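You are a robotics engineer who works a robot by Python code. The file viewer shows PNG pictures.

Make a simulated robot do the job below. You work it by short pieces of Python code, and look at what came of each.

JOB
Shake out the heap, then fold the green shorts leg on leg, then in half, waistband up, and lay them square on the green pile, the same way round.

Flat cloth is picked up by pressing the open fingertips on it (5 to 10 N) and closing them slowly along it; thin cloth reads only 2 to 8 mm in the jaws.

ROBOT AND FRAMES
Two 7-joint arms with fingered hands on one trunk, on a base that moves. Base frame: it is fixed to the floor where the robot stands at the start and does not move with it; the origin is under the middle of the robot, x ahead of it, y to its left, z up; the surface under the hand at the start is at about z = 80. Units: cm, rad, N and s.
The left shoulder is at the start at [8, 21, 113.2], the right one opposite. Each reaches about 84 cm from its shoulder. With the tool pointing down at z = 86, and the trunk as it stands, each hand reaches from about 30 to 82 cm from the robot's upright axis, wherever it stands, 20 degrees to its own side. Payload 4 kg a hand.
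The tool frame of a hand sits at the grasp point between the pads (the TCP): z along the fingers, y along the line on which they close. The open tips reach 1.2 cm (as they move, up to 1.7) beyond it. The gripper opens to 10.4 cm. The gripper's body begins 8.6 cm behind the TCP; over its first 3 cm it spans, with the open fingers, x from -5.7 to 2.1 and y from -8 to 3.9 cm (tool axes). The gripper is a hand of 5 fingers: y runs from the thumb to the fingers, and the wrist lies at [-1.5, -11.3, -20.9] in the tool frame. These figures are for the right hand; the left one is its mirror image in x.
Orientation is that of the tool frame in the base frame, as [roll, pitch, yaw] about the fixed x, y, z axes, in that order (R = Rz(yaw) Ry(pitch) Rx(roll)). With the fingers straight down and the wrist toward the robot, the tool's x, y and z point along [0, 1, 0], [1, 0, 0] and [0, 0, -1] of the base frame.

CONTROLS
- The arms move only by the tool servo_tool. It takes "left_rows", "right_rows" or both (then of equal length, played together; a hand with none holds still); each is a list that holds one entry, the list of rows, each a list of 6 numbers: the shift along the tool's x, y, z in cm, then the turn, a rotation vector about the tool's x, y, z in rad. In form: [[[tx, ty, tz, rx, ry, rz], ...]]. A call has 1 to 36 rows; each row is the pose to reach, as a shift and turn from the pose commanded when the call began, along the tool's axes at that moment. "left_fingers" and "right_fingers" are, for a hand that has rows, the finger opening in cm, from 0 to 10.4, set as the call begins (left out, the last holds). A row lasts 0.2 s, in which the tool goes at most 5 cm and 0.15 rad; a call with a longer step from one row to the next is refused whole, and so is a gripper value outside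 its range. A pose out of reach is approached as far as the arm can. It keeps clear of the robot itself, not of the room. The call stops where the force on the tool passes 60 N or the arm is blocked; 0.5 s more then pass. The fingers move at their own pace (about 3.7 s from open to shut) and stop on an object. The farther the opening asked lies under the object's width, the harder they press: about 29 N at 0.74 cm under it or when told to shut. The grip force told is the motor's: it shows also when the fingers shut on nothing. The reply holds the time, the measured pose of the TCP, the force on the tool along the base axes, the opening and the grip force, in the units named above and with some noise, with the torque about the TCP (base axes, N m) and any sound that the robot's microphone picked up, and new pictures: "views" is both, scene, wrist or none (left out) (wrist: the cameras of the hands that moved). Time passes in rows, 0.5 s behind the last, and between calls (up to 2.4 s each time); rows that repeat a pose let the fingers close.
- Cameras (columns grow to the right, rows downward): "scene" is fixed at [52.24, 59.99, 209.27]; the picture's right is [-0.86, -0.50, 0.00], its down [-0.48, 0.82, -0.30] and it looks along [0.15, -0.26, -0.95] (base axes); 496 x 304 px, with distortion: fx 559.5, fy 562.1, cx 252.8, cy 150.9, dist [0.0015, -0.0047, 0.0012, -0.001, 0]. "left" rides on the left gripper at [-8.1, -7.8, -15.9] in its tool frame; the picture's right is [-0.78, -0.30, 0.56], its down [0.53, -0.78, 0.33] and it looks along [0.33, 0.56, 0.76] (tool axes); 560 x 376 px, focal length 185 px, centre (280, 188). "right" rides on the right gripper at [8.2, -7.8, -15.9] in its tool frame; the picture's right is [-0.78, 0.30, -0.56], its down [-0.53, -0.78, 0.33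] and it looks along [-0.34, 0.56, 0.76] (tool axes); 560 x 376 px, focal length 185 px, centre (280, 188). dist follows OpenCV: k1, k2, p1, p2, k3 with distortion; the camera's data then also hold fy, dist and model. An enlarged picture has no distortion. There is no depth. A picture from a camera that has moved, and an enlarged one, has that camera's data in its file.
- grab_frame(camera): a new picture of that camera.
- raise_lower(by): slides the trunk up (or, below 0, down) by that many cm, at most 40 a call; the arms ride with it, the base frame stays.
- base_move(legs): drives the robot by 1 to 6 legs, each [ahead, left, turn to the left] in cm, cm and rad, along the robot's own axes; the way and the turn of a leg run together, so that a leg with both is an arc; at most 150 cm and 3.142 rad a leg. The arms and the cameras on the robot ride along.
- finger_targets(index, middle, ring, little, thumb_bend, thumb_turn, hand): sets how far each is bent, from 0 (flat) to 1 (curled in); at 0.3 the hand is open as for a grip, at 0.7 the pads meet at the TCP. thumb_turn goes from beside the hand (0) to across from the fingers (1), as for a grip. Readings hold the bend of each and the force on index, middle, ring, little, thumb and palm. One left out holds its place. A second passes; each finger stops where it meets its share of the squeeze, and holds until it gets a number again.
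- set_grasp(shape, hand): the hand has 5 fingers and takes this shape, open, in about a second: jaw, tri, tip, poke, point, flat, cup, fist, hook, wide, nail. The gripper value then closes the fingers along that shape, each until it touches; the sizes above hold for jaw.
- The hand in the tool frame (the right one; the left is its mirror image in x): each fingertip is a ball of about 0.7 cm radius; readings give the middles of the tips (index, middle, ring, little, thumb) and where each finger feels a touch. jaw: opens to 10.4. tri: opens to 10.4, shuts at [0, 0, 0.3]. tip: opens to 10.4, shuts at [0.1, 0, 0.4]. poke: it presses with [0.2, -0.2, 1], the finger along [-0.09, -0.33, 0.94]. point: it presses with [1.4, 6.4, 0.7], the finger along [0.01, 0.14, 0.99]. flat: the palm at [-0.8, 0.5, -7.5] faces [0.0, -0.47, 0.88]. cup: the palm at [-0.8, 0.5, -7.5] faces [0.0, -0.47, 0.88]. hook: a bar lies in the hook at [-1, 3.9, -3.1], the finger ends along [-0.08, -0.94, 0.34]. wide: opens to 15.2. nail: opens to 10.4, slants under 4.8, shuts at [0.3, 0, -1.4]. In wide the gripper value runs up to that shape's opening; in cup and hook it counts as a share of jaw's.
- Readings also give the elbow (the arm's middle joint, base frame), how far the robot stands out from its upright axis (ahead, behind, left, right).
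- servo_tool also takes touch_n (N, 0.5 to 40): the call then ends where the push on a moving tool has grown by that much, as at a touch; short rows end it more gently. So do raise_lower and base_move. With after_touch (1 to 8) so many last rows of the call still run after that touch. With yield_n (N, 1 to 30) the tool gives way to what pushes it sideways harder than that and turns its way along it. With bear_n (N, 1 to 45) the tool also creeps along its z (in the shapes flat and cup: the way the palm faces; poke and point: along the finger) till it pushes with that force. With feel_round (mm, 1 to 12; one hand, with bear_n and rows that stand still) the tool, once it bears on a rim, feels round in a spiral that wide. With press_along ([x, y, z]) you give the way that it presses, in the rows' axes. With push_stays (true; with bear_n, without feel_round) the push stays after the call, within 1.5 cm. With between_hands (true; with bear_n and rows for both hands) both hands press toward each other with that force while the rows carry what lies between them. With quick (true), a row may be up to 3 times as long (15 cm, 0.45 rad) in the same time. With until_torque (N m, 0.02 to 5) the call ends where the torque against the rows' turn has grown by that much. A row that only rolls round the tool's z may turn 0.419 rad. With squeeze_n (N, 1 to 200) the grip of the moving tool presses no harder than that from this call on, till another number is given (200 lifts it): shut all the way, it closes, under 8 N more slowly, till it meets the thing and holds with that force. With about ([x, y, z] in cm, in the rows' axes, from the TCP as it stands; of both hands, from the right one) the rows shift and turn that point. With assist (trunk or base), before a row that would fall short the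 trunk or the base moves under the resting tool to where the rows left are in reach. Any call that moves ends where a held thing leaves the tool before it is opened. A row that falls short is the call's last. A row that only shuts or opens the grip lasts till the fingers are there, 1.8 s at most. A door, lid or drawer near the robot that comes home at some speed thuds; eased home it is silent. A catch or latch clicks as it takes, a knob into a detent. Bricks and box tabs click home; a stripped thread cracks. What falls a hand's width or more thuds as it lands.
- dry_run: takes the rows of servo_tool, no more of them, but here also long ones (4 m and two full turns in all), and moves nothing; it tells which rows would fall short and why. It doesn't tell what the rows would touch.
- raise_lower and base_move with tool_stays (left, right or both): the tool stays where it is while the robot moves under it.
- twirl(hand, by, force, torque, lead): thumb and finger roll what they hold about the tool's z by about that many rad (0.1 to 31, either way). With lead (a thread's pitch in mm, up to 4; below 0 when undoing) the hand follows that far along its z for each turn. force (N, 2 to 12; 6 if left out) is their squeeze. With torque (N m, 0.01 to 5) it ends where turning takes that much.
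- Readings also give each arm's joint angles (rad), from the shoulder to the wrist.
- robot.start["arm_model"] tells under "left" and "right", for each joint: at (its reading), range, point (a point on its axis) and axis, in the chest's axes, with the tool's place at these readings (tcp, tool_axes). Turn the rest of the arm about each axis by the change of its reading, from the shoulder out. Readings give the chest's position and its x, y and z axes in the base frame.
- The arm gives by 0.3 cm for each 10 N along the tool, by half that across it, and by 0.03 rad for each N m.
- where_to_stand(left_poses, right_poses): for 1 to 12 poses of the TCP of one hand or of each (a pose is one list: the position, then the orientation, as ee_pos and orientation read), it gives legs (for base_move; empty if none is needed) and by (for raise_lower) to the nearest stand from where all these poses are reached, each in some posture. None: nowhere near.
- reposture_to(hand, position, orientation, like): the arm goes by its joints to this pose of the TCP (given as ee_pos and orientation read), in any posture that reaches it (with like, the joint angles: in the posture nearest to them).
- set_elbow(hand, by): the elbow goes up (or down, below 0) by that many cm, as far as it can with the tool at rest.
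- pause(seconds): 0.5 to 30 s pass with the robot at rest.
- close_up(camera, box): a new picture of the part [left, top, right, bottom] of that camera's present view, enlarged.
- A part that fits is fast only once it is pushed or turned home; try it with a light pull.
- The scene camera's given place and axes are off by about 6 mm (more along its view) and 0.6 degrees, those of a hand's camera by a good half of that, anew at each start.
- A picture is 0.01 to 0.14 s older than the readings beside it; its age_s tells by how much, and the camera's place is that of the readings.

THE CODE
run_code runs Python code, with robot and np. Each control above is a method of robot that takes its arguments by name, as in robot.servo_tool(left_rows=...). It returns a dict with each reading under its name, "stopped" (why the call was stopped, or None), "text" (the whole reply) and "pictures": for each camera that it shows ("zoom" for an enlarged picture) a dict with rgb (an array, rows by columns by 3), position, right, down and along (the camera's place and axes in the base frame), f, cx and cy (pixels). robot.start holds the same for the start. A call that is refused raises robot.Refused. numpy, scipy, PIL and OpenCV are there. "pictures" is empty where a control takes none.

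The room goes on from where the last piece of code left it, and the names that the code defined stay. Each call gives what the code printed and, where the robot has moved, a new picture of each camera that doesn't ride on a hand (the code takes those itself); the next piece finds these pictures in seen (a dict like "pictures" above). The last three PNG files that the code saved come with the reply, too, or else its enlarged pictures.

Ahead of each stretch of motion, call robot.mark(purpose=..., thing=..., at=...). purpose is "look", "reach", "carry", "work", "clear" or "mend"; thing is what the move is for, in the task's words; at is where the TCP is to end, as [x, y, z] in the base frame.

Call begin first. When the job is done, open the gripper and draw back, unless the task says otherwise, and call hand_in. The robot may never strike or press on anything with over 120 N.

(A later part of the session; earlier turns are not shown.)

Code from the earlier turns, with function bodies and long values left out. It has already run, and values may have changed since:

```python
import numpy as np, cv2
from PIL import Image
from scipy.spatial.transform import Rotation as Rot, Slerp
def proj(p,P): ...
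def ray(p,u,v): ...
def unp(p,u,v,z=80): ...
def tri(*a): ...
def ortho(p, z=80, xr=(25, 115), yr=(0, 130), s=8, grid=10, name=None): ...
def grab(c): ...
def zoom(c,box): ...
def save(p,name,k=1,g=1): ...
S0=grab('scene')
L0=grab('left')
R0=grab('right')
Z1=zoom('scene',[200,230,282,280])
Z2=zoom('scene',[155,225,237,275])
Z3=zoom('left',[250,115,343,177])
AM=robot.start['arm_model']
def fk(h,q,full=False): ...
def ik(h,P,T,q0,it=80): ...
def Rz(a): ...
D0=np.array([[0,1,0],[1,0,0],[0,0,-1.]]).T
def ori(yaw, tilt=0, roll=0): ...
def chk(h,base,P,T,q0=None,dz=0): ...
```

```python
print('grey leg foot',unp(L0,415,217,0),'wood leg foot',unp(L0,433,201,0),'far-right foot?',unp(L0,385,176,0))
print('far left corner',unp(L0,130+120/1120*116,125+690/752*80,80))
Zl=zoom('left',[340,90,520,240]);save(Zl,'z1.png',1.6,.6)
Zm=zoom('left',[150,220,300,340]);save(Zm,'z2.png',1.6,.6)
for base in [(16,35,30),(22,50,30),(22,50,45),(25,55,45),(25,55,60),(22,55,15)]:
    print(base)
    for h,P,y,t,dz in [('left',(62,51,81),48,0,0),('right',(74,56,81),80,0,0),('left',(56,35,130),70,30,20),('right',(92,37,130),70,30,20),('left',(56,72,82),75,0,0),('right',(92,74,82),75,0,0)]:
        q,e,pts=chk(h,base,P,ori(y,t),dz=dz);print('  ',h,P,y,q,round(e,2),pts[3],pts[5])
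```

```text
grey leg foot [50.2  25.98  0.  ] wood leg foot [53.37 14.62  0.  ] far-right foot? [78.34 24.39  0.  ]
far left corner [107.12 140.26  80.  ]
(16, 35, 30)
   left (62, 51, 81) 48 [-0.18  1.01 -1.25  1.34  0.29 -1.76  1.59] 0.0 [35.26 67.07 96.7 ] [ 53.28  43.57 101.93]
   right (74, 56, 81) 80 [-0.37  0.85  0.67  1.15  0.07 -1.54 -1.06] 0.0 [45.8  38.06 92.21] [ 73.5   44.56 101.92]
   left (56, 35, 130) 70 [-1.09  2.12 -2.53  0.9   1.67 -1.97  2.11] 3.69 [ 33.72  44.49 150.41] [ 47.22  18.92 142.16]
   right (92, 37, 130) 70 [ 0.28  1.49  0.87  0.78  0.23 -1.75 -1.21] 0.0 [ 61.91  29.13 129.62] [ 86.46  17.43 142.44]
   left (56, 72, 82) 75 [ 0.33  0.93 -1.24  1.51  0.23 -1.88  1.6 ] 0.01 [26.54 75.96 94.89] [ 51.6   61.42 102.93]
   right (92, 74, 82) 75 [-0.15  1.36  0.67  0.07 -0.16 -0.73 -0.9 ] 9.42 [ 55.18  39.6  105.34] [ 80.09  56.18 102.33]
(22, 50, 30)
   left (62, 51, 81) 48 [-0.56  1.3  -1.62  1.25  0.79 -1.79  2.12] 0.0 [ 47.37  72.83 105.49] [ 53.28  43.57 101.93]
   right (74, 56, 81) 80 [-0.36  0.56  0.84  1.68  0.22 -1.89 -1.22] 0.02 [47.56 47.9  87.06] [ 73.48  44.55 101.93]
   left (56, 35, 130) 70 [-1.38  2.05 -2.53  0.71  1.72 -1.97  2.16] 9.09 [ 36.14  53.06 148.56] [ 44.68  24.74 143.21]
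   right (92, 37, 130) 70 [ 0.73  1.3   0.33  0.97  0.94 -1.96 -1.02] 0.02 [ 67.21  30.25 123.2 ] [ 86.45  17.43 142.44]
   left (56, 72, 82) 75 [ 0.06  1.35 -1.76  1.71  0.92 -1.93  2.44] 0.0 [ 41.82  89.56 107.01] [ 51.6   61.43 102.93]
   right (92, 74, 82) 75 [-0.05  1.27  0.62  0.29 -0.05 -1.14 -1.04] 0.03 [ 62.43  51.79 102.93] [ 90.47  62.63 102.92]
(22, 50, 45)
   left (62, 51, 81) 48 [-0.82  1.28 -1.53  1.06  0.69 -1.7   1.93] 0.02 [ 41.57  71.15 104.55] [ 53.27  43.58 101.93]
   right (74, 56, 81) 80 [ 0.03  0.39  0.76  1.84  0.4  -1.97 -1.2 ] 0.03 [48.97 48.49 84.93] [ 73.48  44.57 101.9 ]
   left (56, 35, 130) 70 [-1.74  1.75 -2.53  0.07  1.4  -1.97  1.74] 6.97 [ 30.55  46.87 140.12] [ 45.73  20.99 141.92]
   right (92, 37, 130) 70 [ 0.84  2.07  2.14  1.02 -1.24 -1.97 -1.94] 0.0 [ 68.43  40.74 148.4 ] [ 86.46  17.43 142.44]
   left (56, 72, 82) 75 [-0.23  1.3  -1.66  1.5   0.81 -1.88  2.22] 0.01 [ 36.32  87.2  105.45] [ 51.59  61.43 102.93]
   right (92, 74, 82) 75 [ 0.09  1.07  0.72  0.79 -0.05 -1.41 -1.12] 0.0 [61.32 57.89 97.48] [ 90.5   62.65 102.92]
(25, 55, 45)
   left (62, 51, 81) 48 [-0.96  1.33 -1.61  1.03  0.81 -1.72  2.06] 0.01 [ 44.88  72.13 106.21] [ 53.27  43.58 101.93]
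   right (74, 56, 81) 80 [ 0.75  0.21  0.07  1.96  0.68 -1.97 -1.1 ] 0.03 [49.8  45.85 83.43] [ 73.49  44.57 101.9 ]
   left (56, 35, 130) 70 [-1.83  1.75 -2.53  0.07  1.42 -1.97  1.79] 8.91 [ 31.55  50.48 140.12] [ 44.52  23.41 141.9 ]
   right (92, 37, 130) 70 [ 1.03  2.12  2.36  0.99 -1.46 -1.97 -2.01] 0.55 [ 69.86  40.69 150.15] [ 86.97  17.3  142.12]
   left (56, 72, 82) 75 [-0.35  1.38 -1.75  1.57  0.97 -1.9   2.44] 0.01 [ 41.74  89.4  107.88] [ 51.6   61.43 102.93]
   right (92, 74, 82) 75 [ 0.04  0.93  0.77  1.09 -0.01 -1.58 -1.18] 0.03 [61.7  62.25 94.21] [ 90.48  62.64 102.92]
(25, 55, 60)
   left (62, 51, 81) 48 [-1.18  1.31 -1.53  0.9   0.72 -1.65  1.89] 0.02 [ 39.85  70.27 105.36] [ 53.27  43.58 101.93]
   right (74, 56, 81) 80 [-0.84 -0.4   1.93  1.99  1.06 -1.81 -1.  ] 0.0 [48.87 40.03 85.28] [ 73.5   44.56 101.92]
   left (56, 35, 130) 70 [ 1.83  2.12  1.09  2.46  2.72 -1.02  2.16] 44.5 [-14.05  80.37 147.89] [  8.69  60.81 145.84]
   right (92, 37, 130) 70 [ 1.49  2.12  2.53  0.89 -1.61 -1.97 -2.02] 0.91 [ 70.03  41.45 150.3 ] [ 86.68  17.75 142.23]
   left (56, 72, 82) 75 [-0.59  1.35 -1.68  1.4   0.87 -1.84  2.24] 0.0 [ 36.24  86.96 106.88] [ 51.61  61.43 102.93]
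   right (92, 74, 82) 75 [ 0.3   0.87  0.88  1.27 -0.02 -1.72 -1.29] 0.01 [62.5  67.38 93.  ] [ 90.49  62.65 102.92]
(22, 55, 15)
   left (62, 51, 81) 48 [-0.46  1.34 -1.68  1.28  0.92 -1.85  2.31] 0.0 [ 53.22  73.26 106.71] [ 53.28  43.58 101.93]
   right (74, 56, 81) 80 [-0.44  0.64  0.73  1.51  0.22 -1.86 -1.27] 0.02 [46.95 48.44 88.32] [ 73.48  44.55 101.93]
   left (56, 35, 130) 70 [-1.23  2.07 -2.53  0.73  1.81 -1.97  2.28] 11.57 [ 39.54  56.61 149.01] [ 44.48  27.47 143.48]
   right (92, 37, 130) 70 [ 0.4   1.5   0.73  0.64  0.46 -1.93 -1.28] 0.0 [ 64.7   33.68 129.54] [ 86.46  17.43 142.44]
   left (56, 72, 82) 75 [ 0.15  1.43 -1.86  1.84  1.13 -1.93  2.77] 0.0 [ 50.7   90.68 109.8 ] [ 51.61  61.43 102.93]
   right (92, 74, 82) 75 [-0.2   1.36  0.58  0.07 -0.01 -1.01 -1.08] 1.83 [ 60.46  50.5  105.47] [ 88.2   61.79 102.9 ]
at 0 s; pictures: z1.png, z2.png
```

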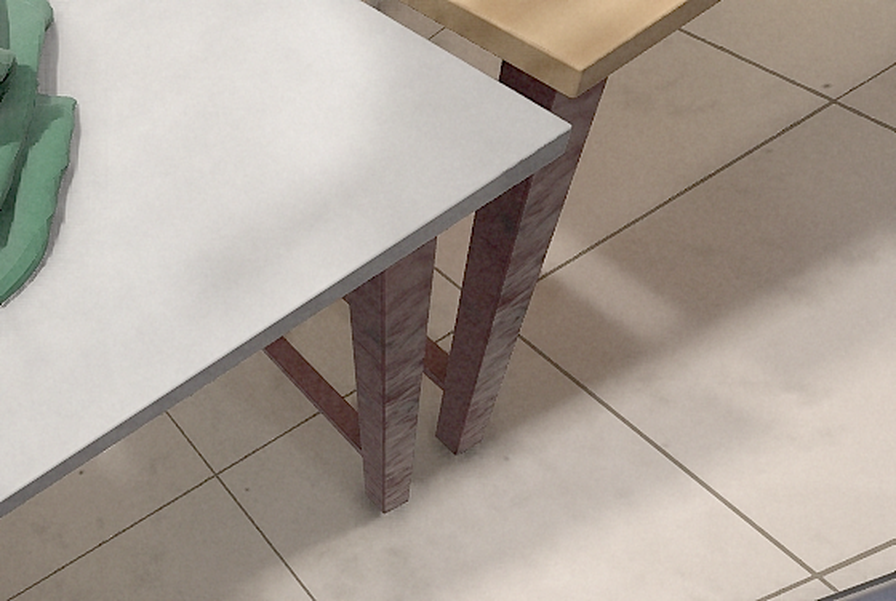

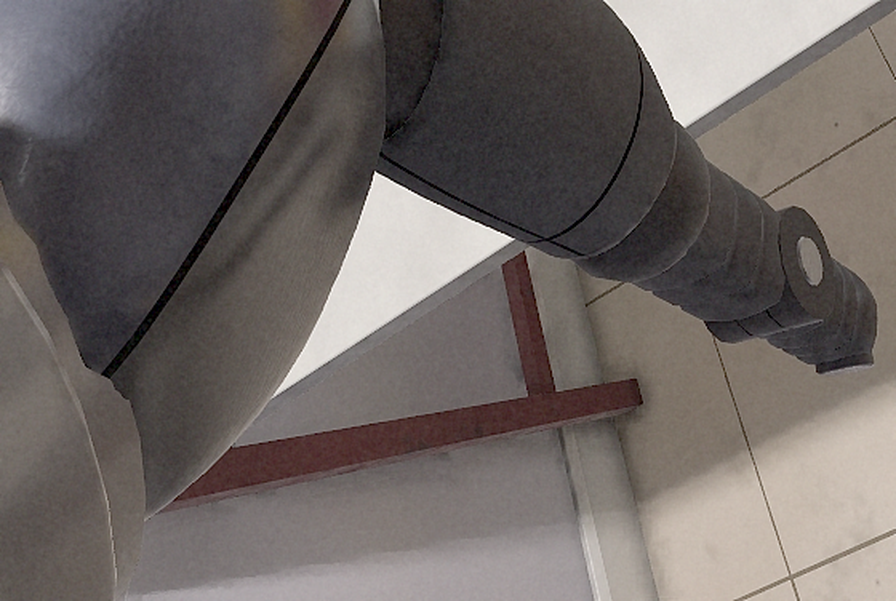

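```python
for base in [(15,25,33),(15,22,25),(16,28,40)]:
    print(base)
    for h,P,y,t,dz in [('left',(62,51,82),48,0,0),('right',(74,56,81),85,0,0),
       ('left',(56,58,135),33,35,25),('right',(80,30,135),45,35,25),
       ('left',(55,32,128),30,10,25),('right',(91,34,128),65,20,25),
       ('left',(55,50,108),55,0,25),('right',(91,52,108),70,10,25)]:
        q,e,pts=chk(h,base,P,ori(y,t),dz=dz);print('  ',h,P,y,q,round(e,2),pts[3],pts[5])
```

```text
(15, 25, 33)
   left (62, 51, 82) 48 [ 0.01  1.04 -1.26  1.35  0.34 -1.62  1.41] 0.0 [30.45 62.4  97.6 ] [ 53.28  43.57 102.93]
   right (74, 56, 81) 85 [-0.32  1.04  0.61  0.76  0.02 -1.34 -1.03] 0.0 [47.85 31.68 96.6 ] [ 74.5   44.56 101.92]
   left (56, 58, 135) 33 [ 0.45  1.53 -1.24  2.04  0.41 -1.7   1.28] 0.01 [ 24.23  73.18 136.6 ] [ 37.31  47.66 145.62]
   right (80, 30, 135) 45 [-0.16  1.15  0.86  1.81  0.11 -1.78 -0.85] 0.01 [ 52.06  30.51 124.81] [ 66.    13.88 145.62]
   left (55, 32, 128) 30 [-0.33  1.81 -1.49  1.62  1.01 -1.86  1.77] 0.0 [ 37.99  55.74 145.27] [ 41.42  25.9  146.64]
   right (91, 34, 128) 65 [ 0.15  1.36  0.79  0.89  0.1  -1.63 -1.11] 0.0 [ 58.9   24.77 130.54] [ 84.82  17.22 143.77]
   left (55, 50, 108) 55 [ 0.09  0.95 -1.3   1.62  0.28 -1.87  1.56] 0.0 [ 28.05  63.13 120.56] [ 47.25  41.57 128.93]
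   right (91, 52, 108) 70 [ 0.1   1.34  0.67  0.07  0.07 -0.87 -1.11] 1.2 [ 58.18  25.77 129.98] [ 85.84  37.09 126.61]
(15, 22, 25)
   left (62, 51, 82) 48 [ 0.28  0.97 -1.27  1.49  0.29 -1.66  1.36] 0.0 [30.35 61.69 95.87] [ 53.28  43.57 102.93]
   right (74, 56, 81) 85 [-0.35  1.28  0.55  0.23 -0.   -1.06 -0.98] 0.03 [ 50.25  26.76 102.98] [ 74.47  44.54 101.92]
   left (56, 58, 135) 33 [ 0.7   1.44 -1.15  2.14  0.4  -1.7   1.17] 0.0 [ 24.01  71.78 133.59] [ 37.31  47.66 145.63]
   right (80, 30, 135) 45 [-0.33  1.11  0.75  1.7   0.11 -1.6  -0.75] 0.02 [ 48.91  25.36 123.69] [ 65.98  13.88 145.61]
   left (55, 32, 128) 30 [-0.09  1.8  -1.44  1.78  1.03 -1.93  1.81] 0.0 [ 40.14  55.88 144.79] [ 41.42  25.9  146.64]
   right (91, 34, 128) 65 [ 0.01  1.42  0.73  0.68  0.11 -1.45 -1.06] 0.0 [ 57.19  19.51 132.13] [ 84.82  17.22 143.77]
   left (55, 50, 108) 55 [ 0.37  0.88 -1.33  1.75  0.23 -1.89  1.5 ] 0.0 [ 27.64  62.02 118.88] [ 47.25  41.57 128.93]
   right (91, 52, 108) 70 [-0.11  1.34  0.67  0.07  0.05 -0.75 -1.06] 4.62 [ 55.02  22.13 129.9 ] [ 81.79  35.37 126.45]
(16, 28, 40)
   left (62, 51, 82) 48 [-0.2   1.08 -1.27  1.26  0.37 -1.61  1.45] 0.0 [30.76 63.04 98.68] [ 53.28  43.57 102.93]
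   right (74, 56, 81) 85 [-0.27  0.88  0.69  1.09  0.05 -1.52 -1.08] 0.0 [47.15 35.78 93.01] [ 74.5   44.56 101.92]
   left (56, 58, 135) 33 [ 0.24  1.63 -1.31  1.98  0.45 -1.7   1.38] 0.0 [ 24.71  74.25 139.48] [ 37.31  47.66 145.63]
   right (80, 30, 135) 45 [ 0.07  1.16  0.9   1.91  0.17 -1.97 -0.9 ] 0.03 [ 56.59  33.91 125.23] [ 66.    13.9  145.61]
   left (55, 32, 128) 30 [-0.53  1.89 -1.61  1.51  1.1  -1.77  1.78] 0.0 [ 36.34  55.51 147.78] [ 41.42  25.9  146.64]
   right (91, 34, 128) 65 [ 0.29  1.32  0.86  1.07  0.08 -1.8  -1.18] 0.01 [ 61.36  29.63 129.62] [ 84.81  17.22 143.77]
   left (55, 50, 108) 55 [-0.12  1.03 -1.33  1.53  0.35 -1.85  1.64] 0.0 [ 28.86  64.44 122.41] [ 47.25  41.57 128.93]
   right (91, 52, 108) 70 [ 0.14  1.16  0.72  0.52  0.08 -1.16 -1.15] 0.02 [ 57.8   32.1  124.97] [ 87.31  37.57 126.63]
at 0 s; pictures: none, as the robot has not moved
```

```python
ST=robot.start
def show(r,keys=('ee_pos','contact_force','finger_gap','gripper_force','finger forces','elbow','joint angles')):
    print('stopped:',r.get('stopped'),'| clock',r.get('clock'),'| base',r.get('robot x, y, heading'),'| chest',r.get('chest position'))
    for h in ('left','right'):
        if h+'_ee_pos' in r: print(' ',h,'; '.join(f"{k} {r.get(h+'_'+k)}" for k in keys))
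def upd(r):
    global ST
    ST={**ST,**r};return r
def leg_to(x,y,hd):
    x0,y0,h0=ST['robot x, y, heading'];th=np.radians(hd)-h0
    d=Rz(-h0-th/2)[:2,:2]@np.array([x-x0,y-y0])
    if abs(th)>1e-4:d=d/(np.sin(th/2)/(th/2))
    return [float(d[0]),float(d[1]),float(th)]
robot.mark(purpose='reach',thing='heap of green shorts',at=[62,51,83])
lg=leg_to(15,25,33);print(lg)
r=upd(robot.base_move(legs=[lg]));print(r['text'])
L1=grab('left');R1=grab('right');save(L1,'l.png',2,.8);save(R1,'r.png',2,.8)
```

```text
[21.584221993798586, 20.195142391587034, 0.5739586531581288]
clock: 2.6
left_ee_pos: [18.47, 85.81, 103.04]
left_orientation: [3.138, 0.002, 2.138]
left_contact_force: [0.6, 0.6, -1.1]
left_ft_torque: [-0.01, 0.02, -0.16]
left_finger_gap: 10.37
left_gripper_force: 0.0
left_shape: jaw
left_bend: [0.3, 0.3, 0.3, 0.3, 0.3, 0.97]
left_finger forces: [0.0, 0.0, 0.1, 0.0, 0.0, 0.0]
left_fingertips: [[-0.62, 5.76, 0.36], [1.07, 5.87, 0.41], [2.81, 5.96, -0.03], [4.32, 5.73, -1.94], [-0.04, -5.9, 0.19]]
left_joint angles: [1.627, 1.213, -0.74, 1.754, 1.356, -1.765, -0.129]
left_elbow: [-7.6, 68.6, 101.3]
right_ee_pos: [60.33, 61.09, 103.3]
right_orientation: [-3.14, 0.003, 2.147]
right_contact_force: [1.0, -1.9, 0.6]
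right_ft_torque: [0.42, 0.23, 0.0]
right_finger_gap: 10.37
right_gripper_force: 0.0
right_shape: jaw
right_bend: [0.3, 0.3, 0.3, 0.3, 0.3, 0.97]
right_finger forces: [0.0, 0.0, 0.0, 0.1, 0.1, 0.0]
right_fingertips: [[0.64, 5.83, 0.23], [-1.07, 5.89, 0.4], [-2.83, 5.89, 0.02], [-4.33, 5.71, -1.93], [0.04, -5.92, 0.26]]
right_joint angles: [-0.81, 1.25, 0.419, 1.218, -0.723, -1.719, 0.173]
right_elbow: [37.0, 39.4, 102.0]
trunk travel left (down, up): [-50.7, 33.3]
robot x, y, heading: [14.53, 24.87, 0.576]
stands out: [66.0, 27.0, 55.0, 30.0]
chest position: [14.59, 25.44, 113.2]
chest axes: [[0.8386, 0.5448, -0.002], [-0.5448, 0.8386, -0.002], [0.0006, 0.0028, 1.0]]
at 3 s; pictures: scene, l.png, r.png
```

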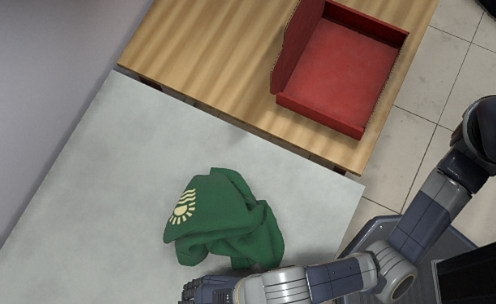

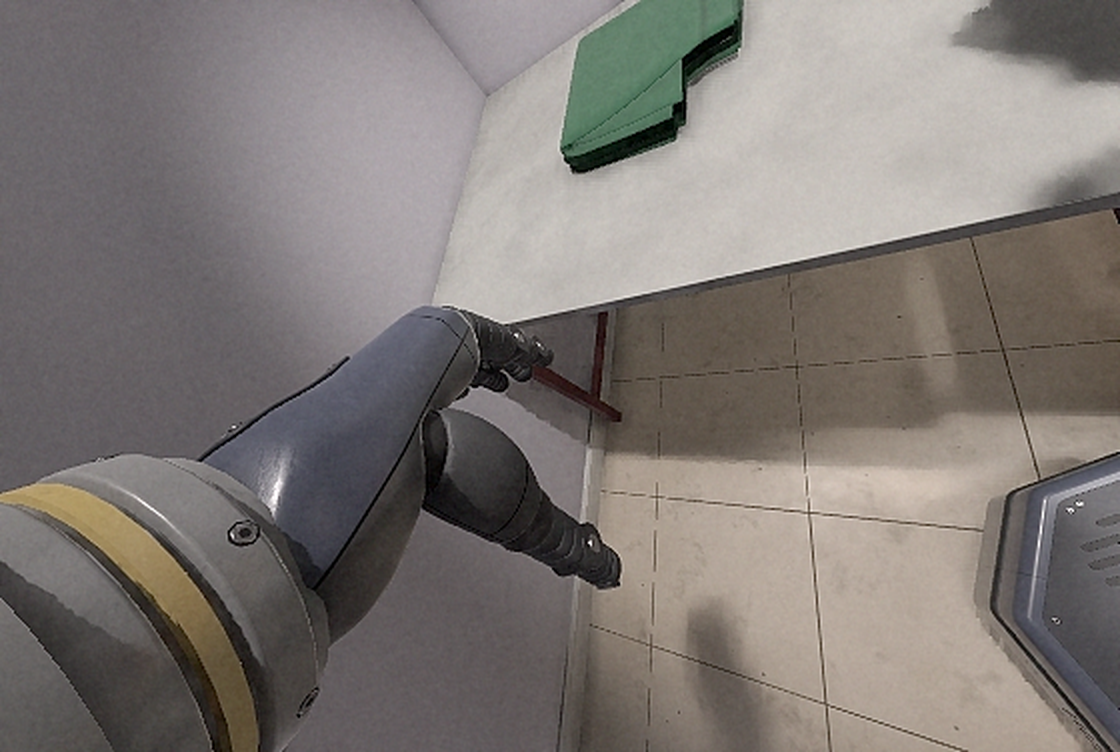

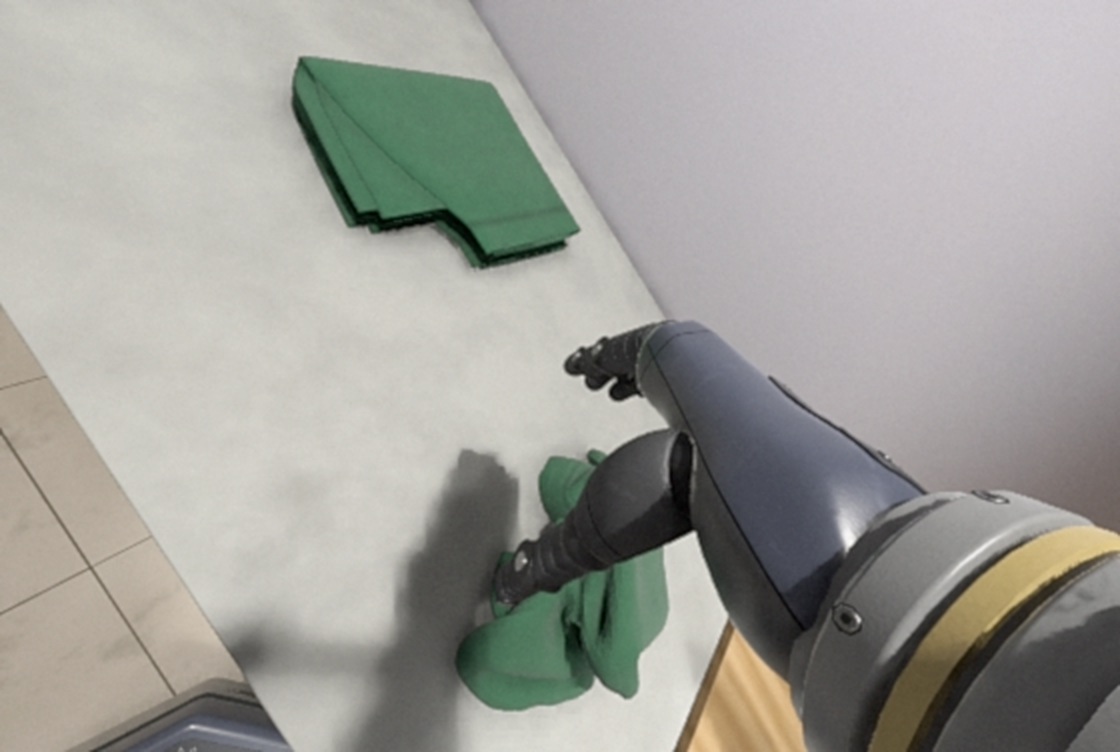

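```python
Zp=zoom('right',[135,20,300,140]);save(Zp,'z1.png',2,.7)
Zq=zoom('left',[265,0,395,90]);save(Zq,'z2.png',2,.7)
ortho(Zp,z=84,xr=(60,115),yr=(75,130),s=14,grid=5,name='o1.png')
print(Zp['rgb'].shape,Zq['rgb'].shape)
```

```text
(376, 560, 3) (376, 560, 3)
at 3 s; pictures: z1.png, z2.png, o1.png
```

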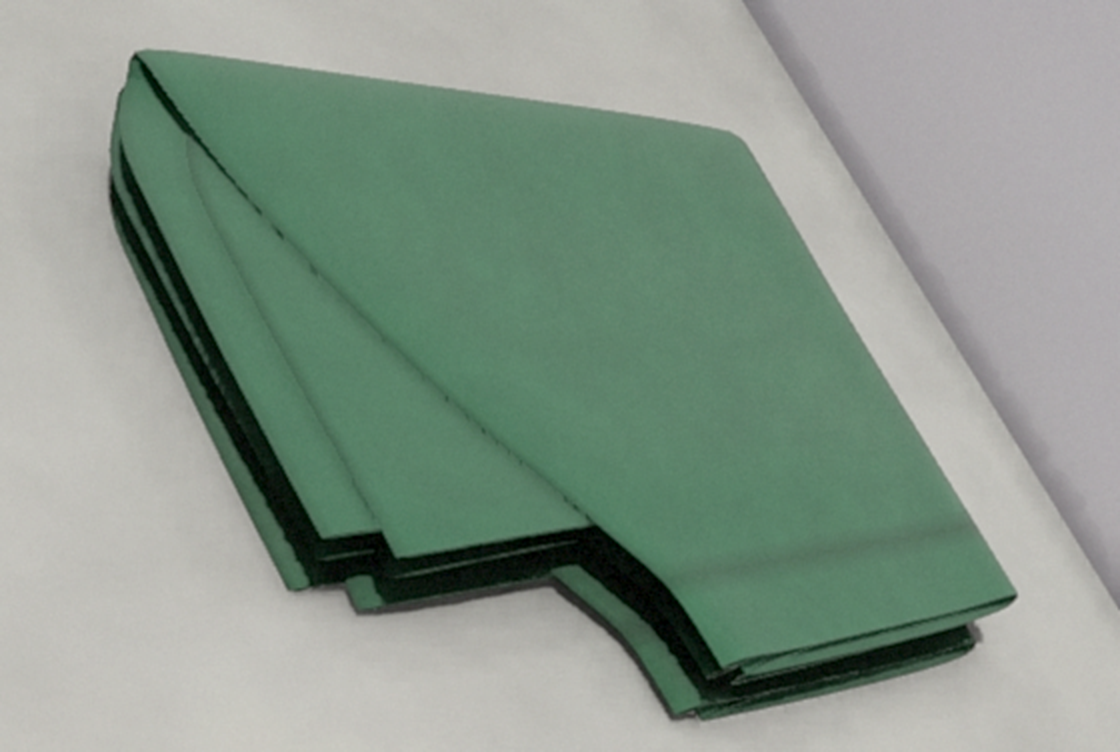

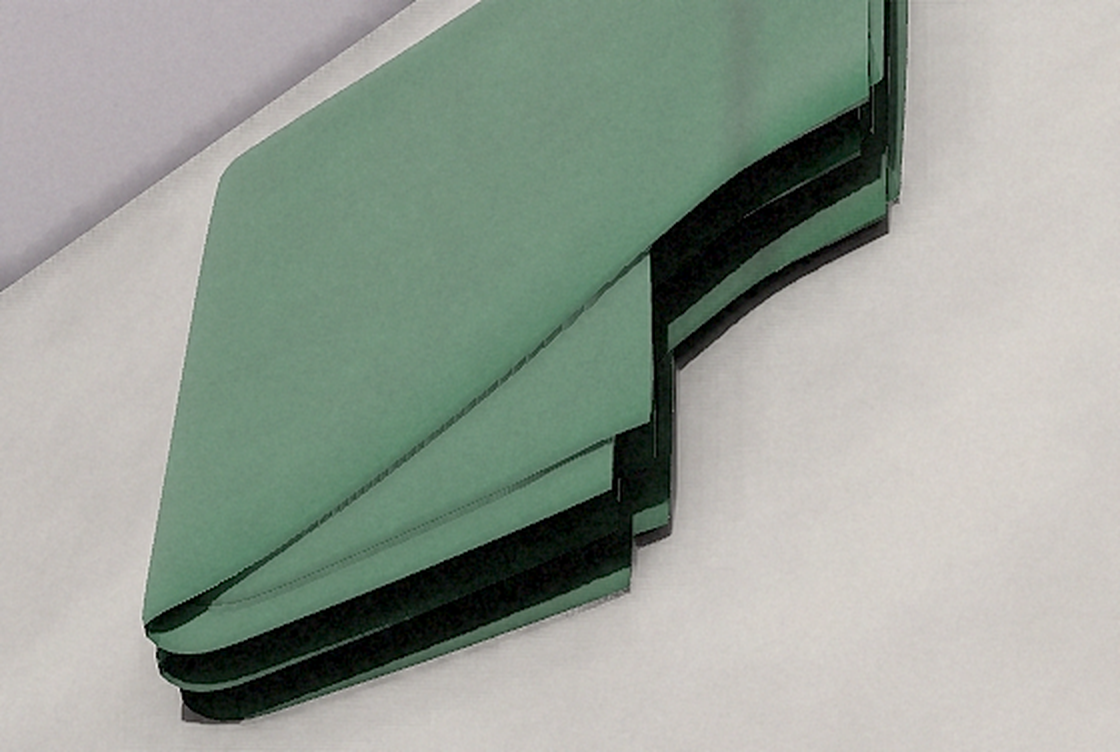

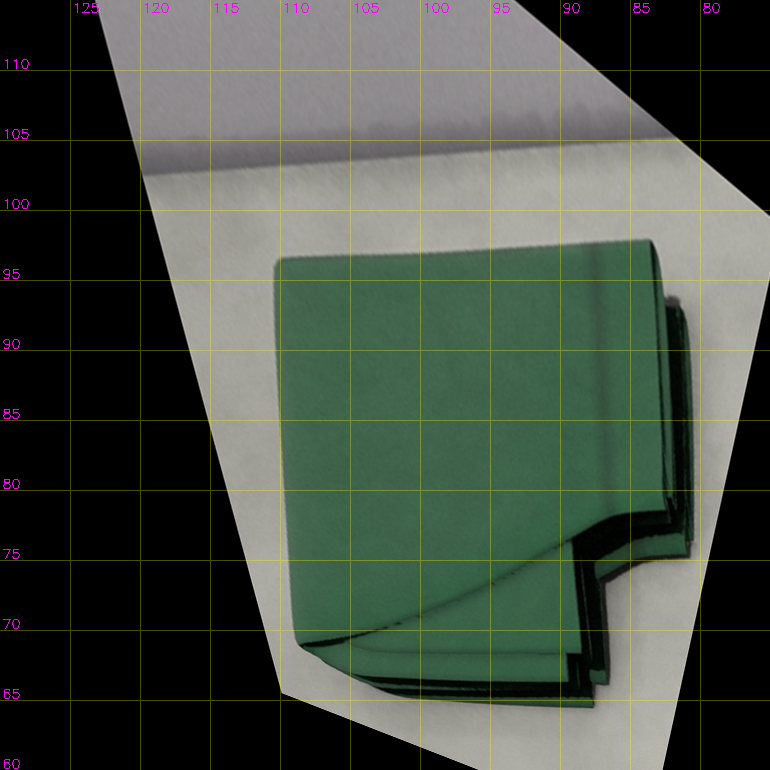

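```python
for n,a,b in [('near-left',(140,52),(146,628)),('wb near',(722,668),(866,102)),('hem1',(398,556),(650,423)),('hem2',(322,538),(611,490)),('far-left',(738,133),(226,168)),('notch',(592,526),(650,250)),('low hem2',(290,590),(629,585))]:
    print(n,tri((Zp,a[0]/2,a[1]/2),(Zq,b[0]/2,b[1]/2)))
Z2o=None
print('far right', unp(Zp,1016/2,597/2,84))
print('table far edge',unp(Zp,745/2,0,80),unp(Zp,1120/2,600/2,80))
print('table near edge',unp(R1,0,310/2,80),unp(R1,290/2,750/2,80),unp(L1,560,196/2,80),unp(L1,260,322/2,80))
Zh=zoom('right',[215,215,350,365]);save(Zh,'z1.png',2,.7)
```

```text
near-left (array([ 69.18, 108.9 ,  84.37]), [0.39, 0.39])
wb near (array([79.15, 83.  , 83.69]), [0.37, 0.37])
hem1 (array([68.87, 89.18, 83.65]), [0.35, 0.35])
hem2 (array([66.87, 90.33, 83.39]), [0.41, 0.41])
far-left (array([ 95.53, 109.59,  85.09]), [0.38, 0.38])
notch (array([76.65, 89.58, 84.06]), [0.43, 0.43])
low hem2 (array([66.37, 90.69, 80.23]), [0.42, 0.42])
far right [97.71 83.4  84.  ]
table far edge [108.85 126.3   80.  ] [112.23  84.35  80.  ]
table near edge [41.78 86.74 80.  ] [44.14 50.54 80.  ] [43.46 56.78 80.  ] [ 40.62 114.37  80.  ]
at 3 s; pictures: z1.png
```

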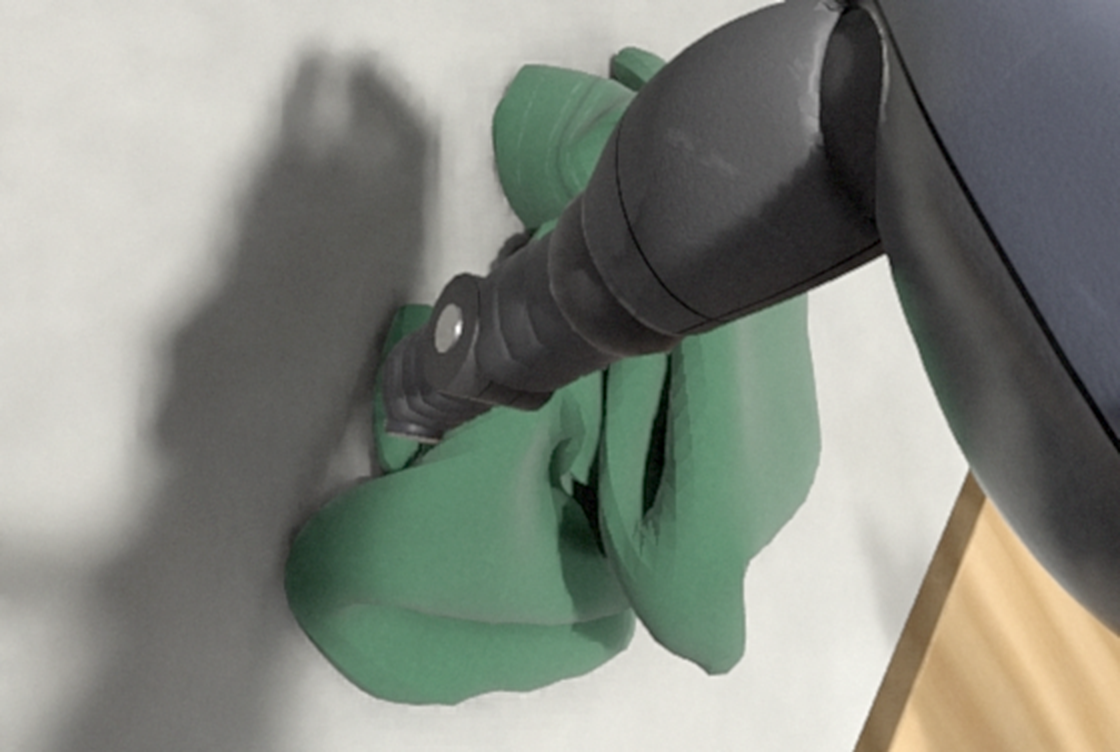

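```python
from scipy.interpolate import PchipInterpolator, CubicSpline
from scipy.spatial.transform import RotationSpline
CMD={}
def meas(h): return np.array(ST[h+'_ee_pos'],float),Rot.from_euler('xyz',ST[h+'_orientation']).as_matrix()
def sync(*hs):
    for h in hs or ('left','right'): CMD[h]=meas(h)
def plan(keys,n=None,v=4.0,w=.125,ease=True,ts=None):
    # keys: {hand:[(P,T),...]} after the present commanded pose
    K={h:[CMD[h]]+[(np.array(P,float),T) for P,T in k] for h,k in keys.items()}
    m=len(next(iter(K.values())))
    if ts is None:
        d=np.zeros(m-1)
        for h,k in K.items():
            for i in range(m-1):
                d[i]=max(d[i],np.linalg.norm(k[i+1][0]-k[i][0])/v,Rot.from_matrix(k[i][1].T@k[i+1][1]).magnitude()/w,1e-3)
        ts=np.r_[0,np.cumsum(d)]
    ts=np.array(ts,float)
    N=n or max(1,int(np.ceil(ts[-1])))
    while True:
        u=np.arange(N+1)/N
        if ease and N>3: u=.72*u+.28*(.5-.5*np.cos(np.pi*u))
        t=np.clip(u*ts[-1],0,ts[-1]);out={};ok=True
        for h,k in K.items():
            Ps=np.array([a for a,b in k]);Rs=Rot.from_matrix([b for a,b in k])
            P=PchipInterpolator(ts,Ps)(t);Rr=Slerp(ts,Rs)(t)
            if np.linalg.norm(np.diff(P,axis=0),axis=1).max()>4.9 or (Rr[:-1].inv()*Rr[1:]).magnitude().max()>.147: ok=False
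            out[h]=list(zip(P[1:],Rr.as_matrix()[1:]))
        if ok:return out
        N+=1
def rows(h,poses):
    P0,T0=CMD[h]
    return [[[float(x) for x in np.r_[T0.T@(P-P0),Rot.from_matrix(T0.T@T).as_rotvec()]] for P,T in poses]]
def dry(pl):
    r=robot.dry_run(**{h+'_rows':rows(h,p) for h,p in pl.items()});print(len(next(iter(pl.values()))),'rows:',r['text'][:900]);return r
def run(pl,quiet=False,**kw):
    r=upd(robot.servo_tool(**{h+'_rows':rows(h,p) for h,p in pl.items()},**kw))
    for h,p in pl.items():
        P,T=meas(h)
        if r['stopped'] or 'bear_n' in kw or np.linalg.norm(P-p[-1][0])>.8 or Rot.from_matrix(T.T@p[-1][1]).magnitude()>.06: CMD[h]=(P,T)
        else: CMD[h]=p[-1]
    known=[l for l in r['text'].split('\n') if not l.startswith(('left_','right_','clock','trunk travel','robot x','stands out','chest '))]
    if known:print('\n'.join(known))
    if not quiet:show(r)
    return r
def ypr(h):
    T=meas(h)[1];e=Rot.from_matrix(T@D0.T).as_euler('xyz',degrees=True);return np.round([e[2],-e[1],e[0]],1)
sync()
pl=plan({'left':[((36,73,101),ori(37)),((53,59,94),ori(45))],'right':[((72,55,104),ori(50)),((84,48,103),ori(68))]})
dry(pl)
```

```text
12 rows: every row is in reach
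left fingertips at the last pose, as now bent (base frame): [[57.5, 62.6, 93.8], [56.4, 63.8, 93.7], [55.3, 65.1, 94.1], [54.0, 66.0, 96.0], [48.8, 54.7, 93.9]]
right fingertips at the last pose, as now bent (base frame): [[85.6, 53.5, 102.8], [87.2, 52.9, 102.7], [88.8, 52.3, 103.1], [90.1, 51.5, 105.0], [81.7, 42.4, 102.9]]
at 3 s; pictures: scene
```

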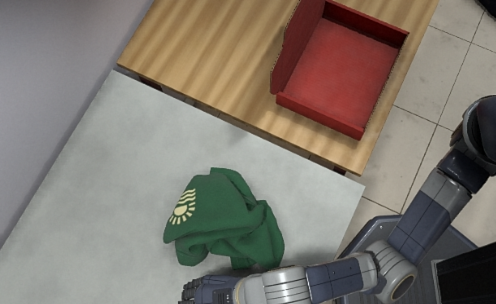

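```python
robot.mark(purpose='reach',thing='waistband corners of the green shorts',at=[53,59,94])
r=run(pl,left_fingers=7,right_fingers=7)
L2=grab('left');R2=grab('right');save(L2,'l.png',2,.8);save(R2,'r.png',2,.8)
print(proj(L2,[62,51,83]),proj(R2,[62,51,83]),proj(R2,[73,56,82]))
```

```text
left joints allow a turn about the tool's z of: [3.84, -2.094]
right joints allow a turn about the tool's z of: [1.745, -0.349]
stopped: None | clock 6.1 | base [14.53, 24.87, 0.576] | chest [14.85, 25.35, 113.19]
  left ee_pos [52.99, 58.9, 94.03]; contact_force [0.6, 0.9, -1.0]; finger_gap 7.22; gripper_force 0.1; finger forces [0.0, 0.0, 0.0, 0.0, 0.0, 0.0]; elbow [23.9, 72.7, 106.2]; joint angles [0.424, 1.351, -1.319, 1.801, 0.74, -1.778, 1.37]
  right ee_pos [84.09, 47.93, 103.02]; contact_force [1.5, -0.6, 0.8]; finger_gap 7.1; gripper_force 0.1; finger forces [0.0, 0.0, 0.0, 0.0, 0.1, 0.0]; elbow [55.1, 31.5, 109.5]; joint angles [-0.103, 1.499, 0.641, 0.677, -0.223, -1.604, -0.808]
[399.12 189.89] [ 50.07 209.59] [158.33 192.38]
at 6 s; pictures: scene, l.png, r.png
```

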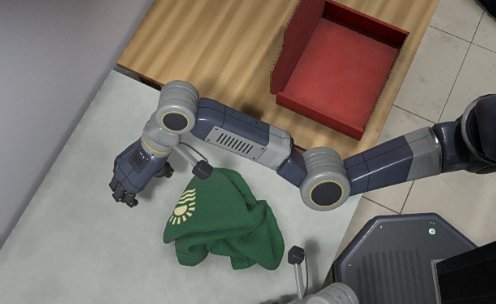

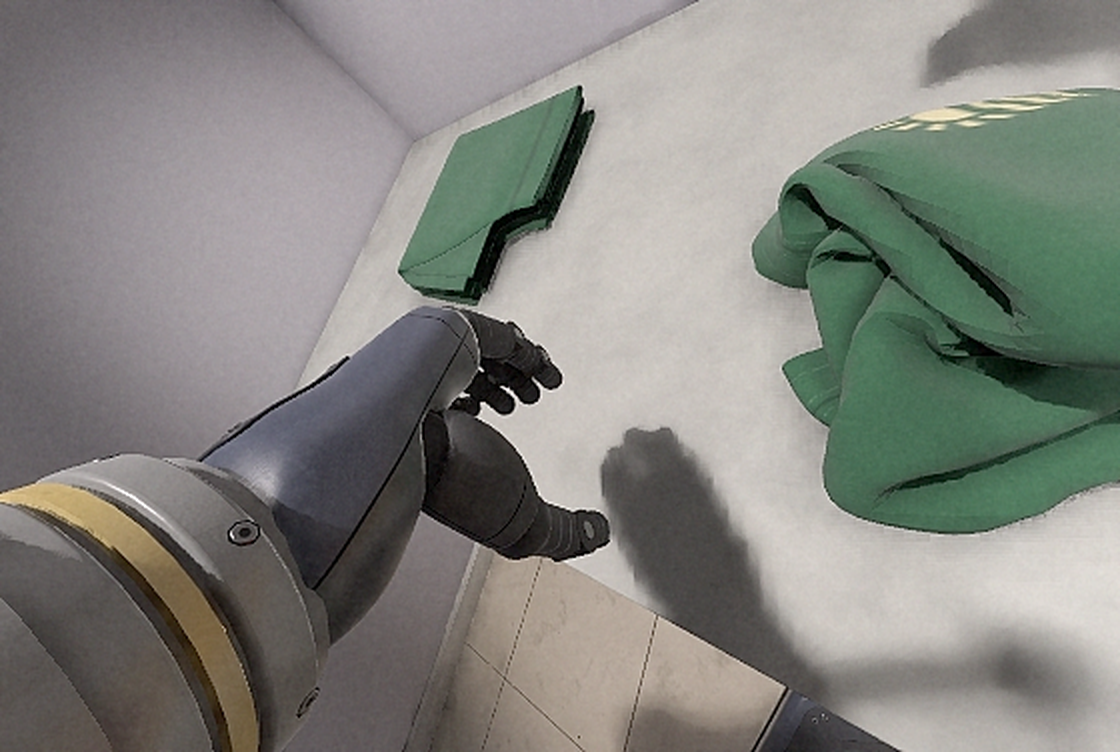

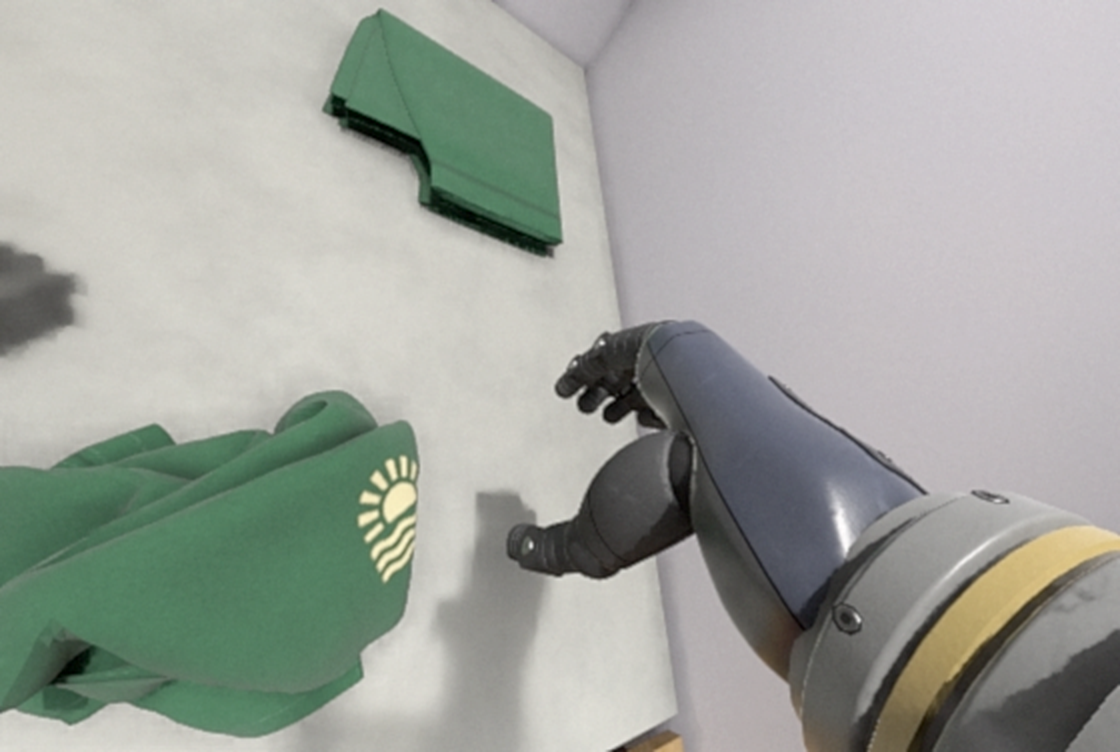

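```python
Za=zoom('left',[360,150,455,230]);save(Za,'z1.png',1.8,.7)
Zb=zoom('right',[15,185,115,255]);save(Zb,'z2.png',1.8,.7)
Zc=zoom('left',[360,80,455,160]);save(Zc,'z3.png',1.8,.7)
print(tri((L2,785/2,368/2),(R2,158/2,425/2),(Z1,450/2.2,530/2.2)))
print(tri((L2,785/2,368/2),(R2,158/2,425/2)))
```

```text
(array([63.25, 51.83, 79.83]), [0.73, 0.65, 1.11])
(array([63.84, 52.06, 79.55]), [0.38, 0.38])
at 6 s; pictures: z1.png, z2.png, z3.png
```

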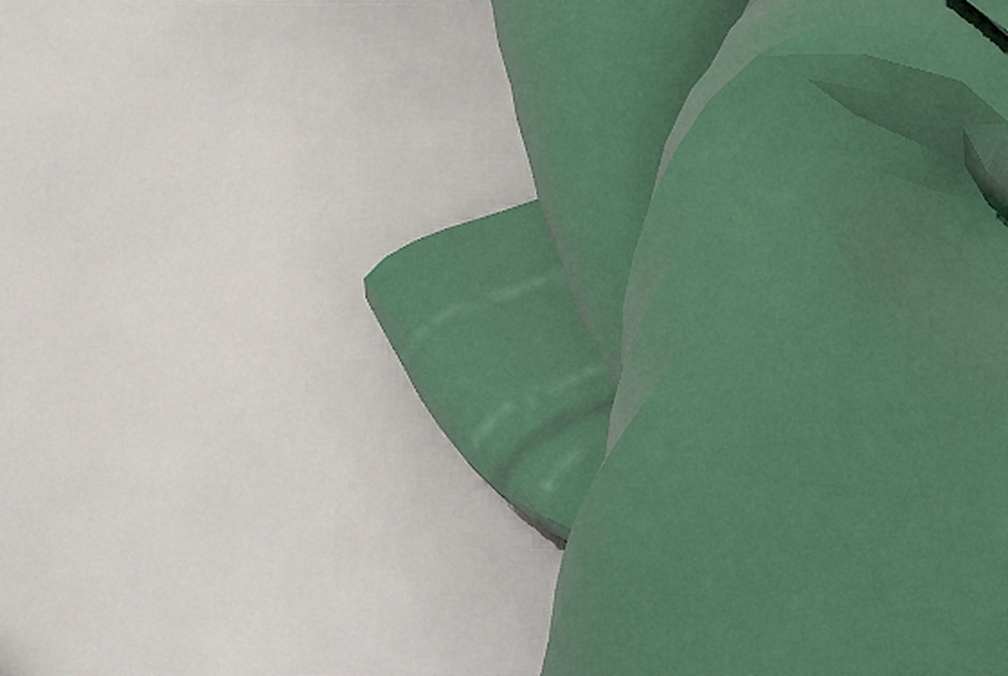

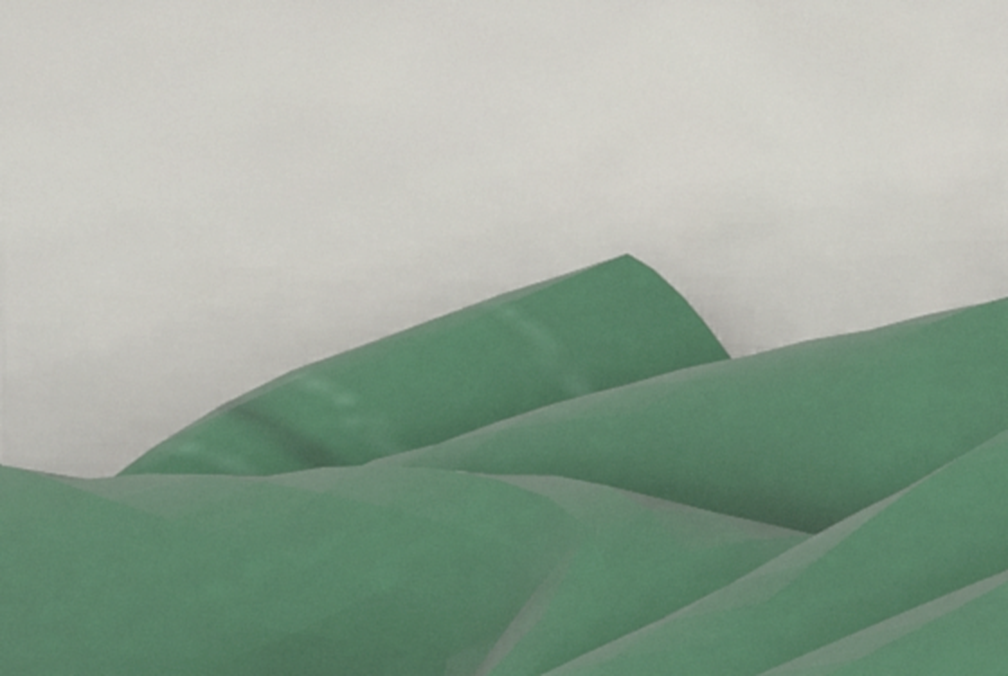

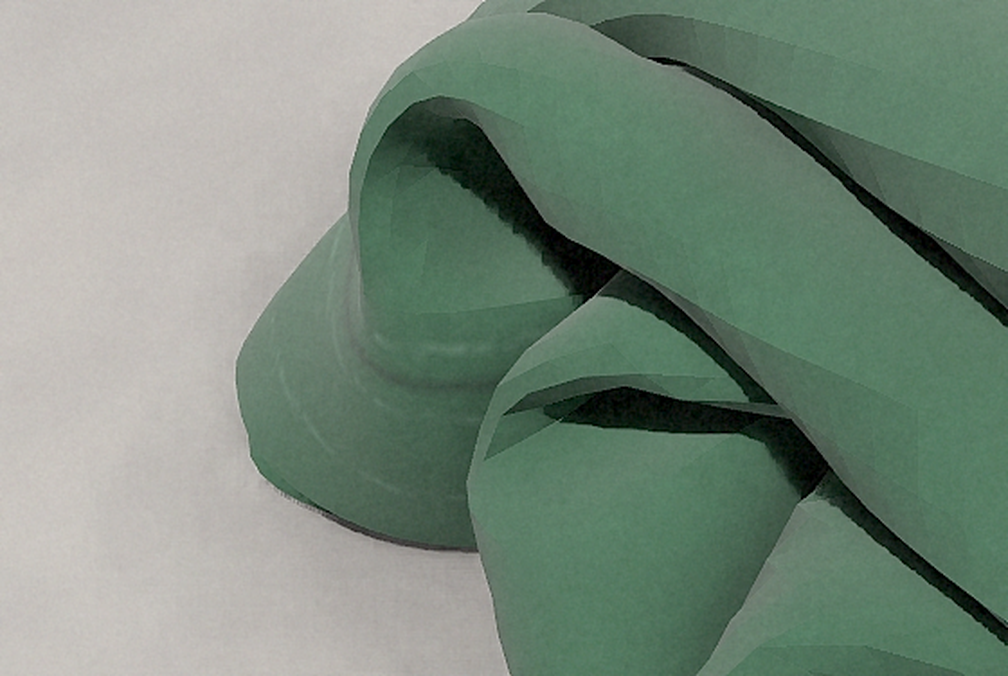

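```python
obs={'S':(Z1,450/2.2,530/2.2),'L0':(Z3,455/2.2,560/2.2),'L2':(Za,365/1.8,285/1.8),'R2':(Zb,628/1.8,254/1.8)}
import itertools
for a,b in itertools.combinations(obs,2): print(a,b,tri(obs[a],obs[b]))
print(tri(*obs.values()))
for k,o in obs.items(): print(k,unp(*o,80),unp(*o,82),o[0]['position'])
print('far-left table corner',unp(L2,415/2,142/2),unp(R2,585/2,68/2),unp(L1,487/2,96/2))
print('pile far right top',tri((L2,582/2,86/2),(R2,562/2,241/2),(Zp,1016/2,597/2)))
print('pile near left top',tri((L2,398/2,270/2),(R2,381/2,9/2),(Zp,70,26),(Zq,73,314)))
print('far right table corner',unp(R2,677/2,716/2),unp(S0,112,70),unp(L0,302,27),unp(R0,246,62))
```

```text
S L0 (array([61.93, 51.67, 83.7 ]), [0.08, 0.08])
S L2 (array([61.84, 51.77, 85.21]), [0.09, 0.09])
S R2 (array([62.75, 51.8 , 77.51]), [0.6, 0.6])
L0 L2 (array([62.76, 51.98, 82.85]), [0.12, 0.12])
L0 R2 (array([64.07, 51.87, 81.44]), [0.41, 0.41])
L2 R2 (array([63.74, 52.18, 79.87]), [0.4, 0.4])
(array([63.2 , 51.86, 81.75]), [1.17, 0.52, 0.42, 1.06])
S [62.19 51.5  80.  ] [62.03 51.63 82.  ] [ 52.24  59.99 209.27]
L0 [65.5  52.74 80.  ] [63.59 52.12 82.  ] [ 28.41  40.74 118.89]
L2 [63.75 52.56 80.  ] [63.04 52.23 82.  ] [ 53.18  47.63 109.89]
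R2 [63.77 51.75 80.  ] [64.27 51.34 82.  ] [ 73.65  43.83 118.81]
far-left table corner [107.37 140.47  80.  ] [108.57 143.07  80.  ] [110.97 145.01  80.  ]
pile far right top (array([98.55, 83.87, 83.27]), [0.21, 0.13, 0.15])
pile near left top (array([ 69.5 , 109.13,  83.99]), [0.14, 0.36, 0.32, 0.53])
far right table corner [116.03  23.6   80.  ] [114.28  24.61  80.  ] [115.71  23.9   80.  ] [113.21  23.94  80.  ]
at 6 s; pictures: none, as the robot has not moved
```

```python
def crops(items,name,r=14,k=8):
    tiles=[]
    for p,u,v,lab in items:
        u0,v0=int(round(u))-r,int(round(v))-r
        a=cv2.copyMakeBorder(p['rgb'],r*2,r*2,r*2,r*2,cv2.BORDER_CONSTANT)[v0+2*r:v0+4*r,u0+2*r:u0+4*r]
        a=(255*(a/255.)**.7).astype(np.uint8)
        a=cv2.resize(a,None,fx=k,fy=k,interpolation=cv2.INTER_CUBIC)
        c=(int((u-u0)*k),int((v-v0)*k));cv2.circle(a,c,3,(255,0,0),-1);cv2.putText(a,lab,(2,14),0,.5,(255,255,0),1);tiles.append(a)
    while len(tiles)%5:tiles.append(np.zeros_like(tiles[0]))
    Image.fromarray(np.vstack([np.hstack(tiles[i:i+5]) for i in range(0,len(tiles),5)])).save(name)
F={'tFR':[(S0,112.5,69.5),(L0,302.5,27),(R0,247,61.5),(R2,338.5,358)],
   'tNR':[(S0,364,186),(L0,460.5,121.5),(R0,76.5,282)],
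   'wNL':[(S0,361,174),(L0,462,108),(R0,105,273)],
   'wFL':[(S0,117,63),(L0,305,22),(R0,252,65)],
   'tFL':[(L2,207.5,71),(R2,292.5,34),(L1,243.5,48)],
   'sun':[(S0,181,210),(L2,469,57.5),(R2,200,249)]}
it=[(p,u,v,k+str(i)) for k,o in F.items() for i,(p,u,v) in enumerate(o)]
crops(it,'c.png')
```

```text
at 6 s; pictures: c.png
```

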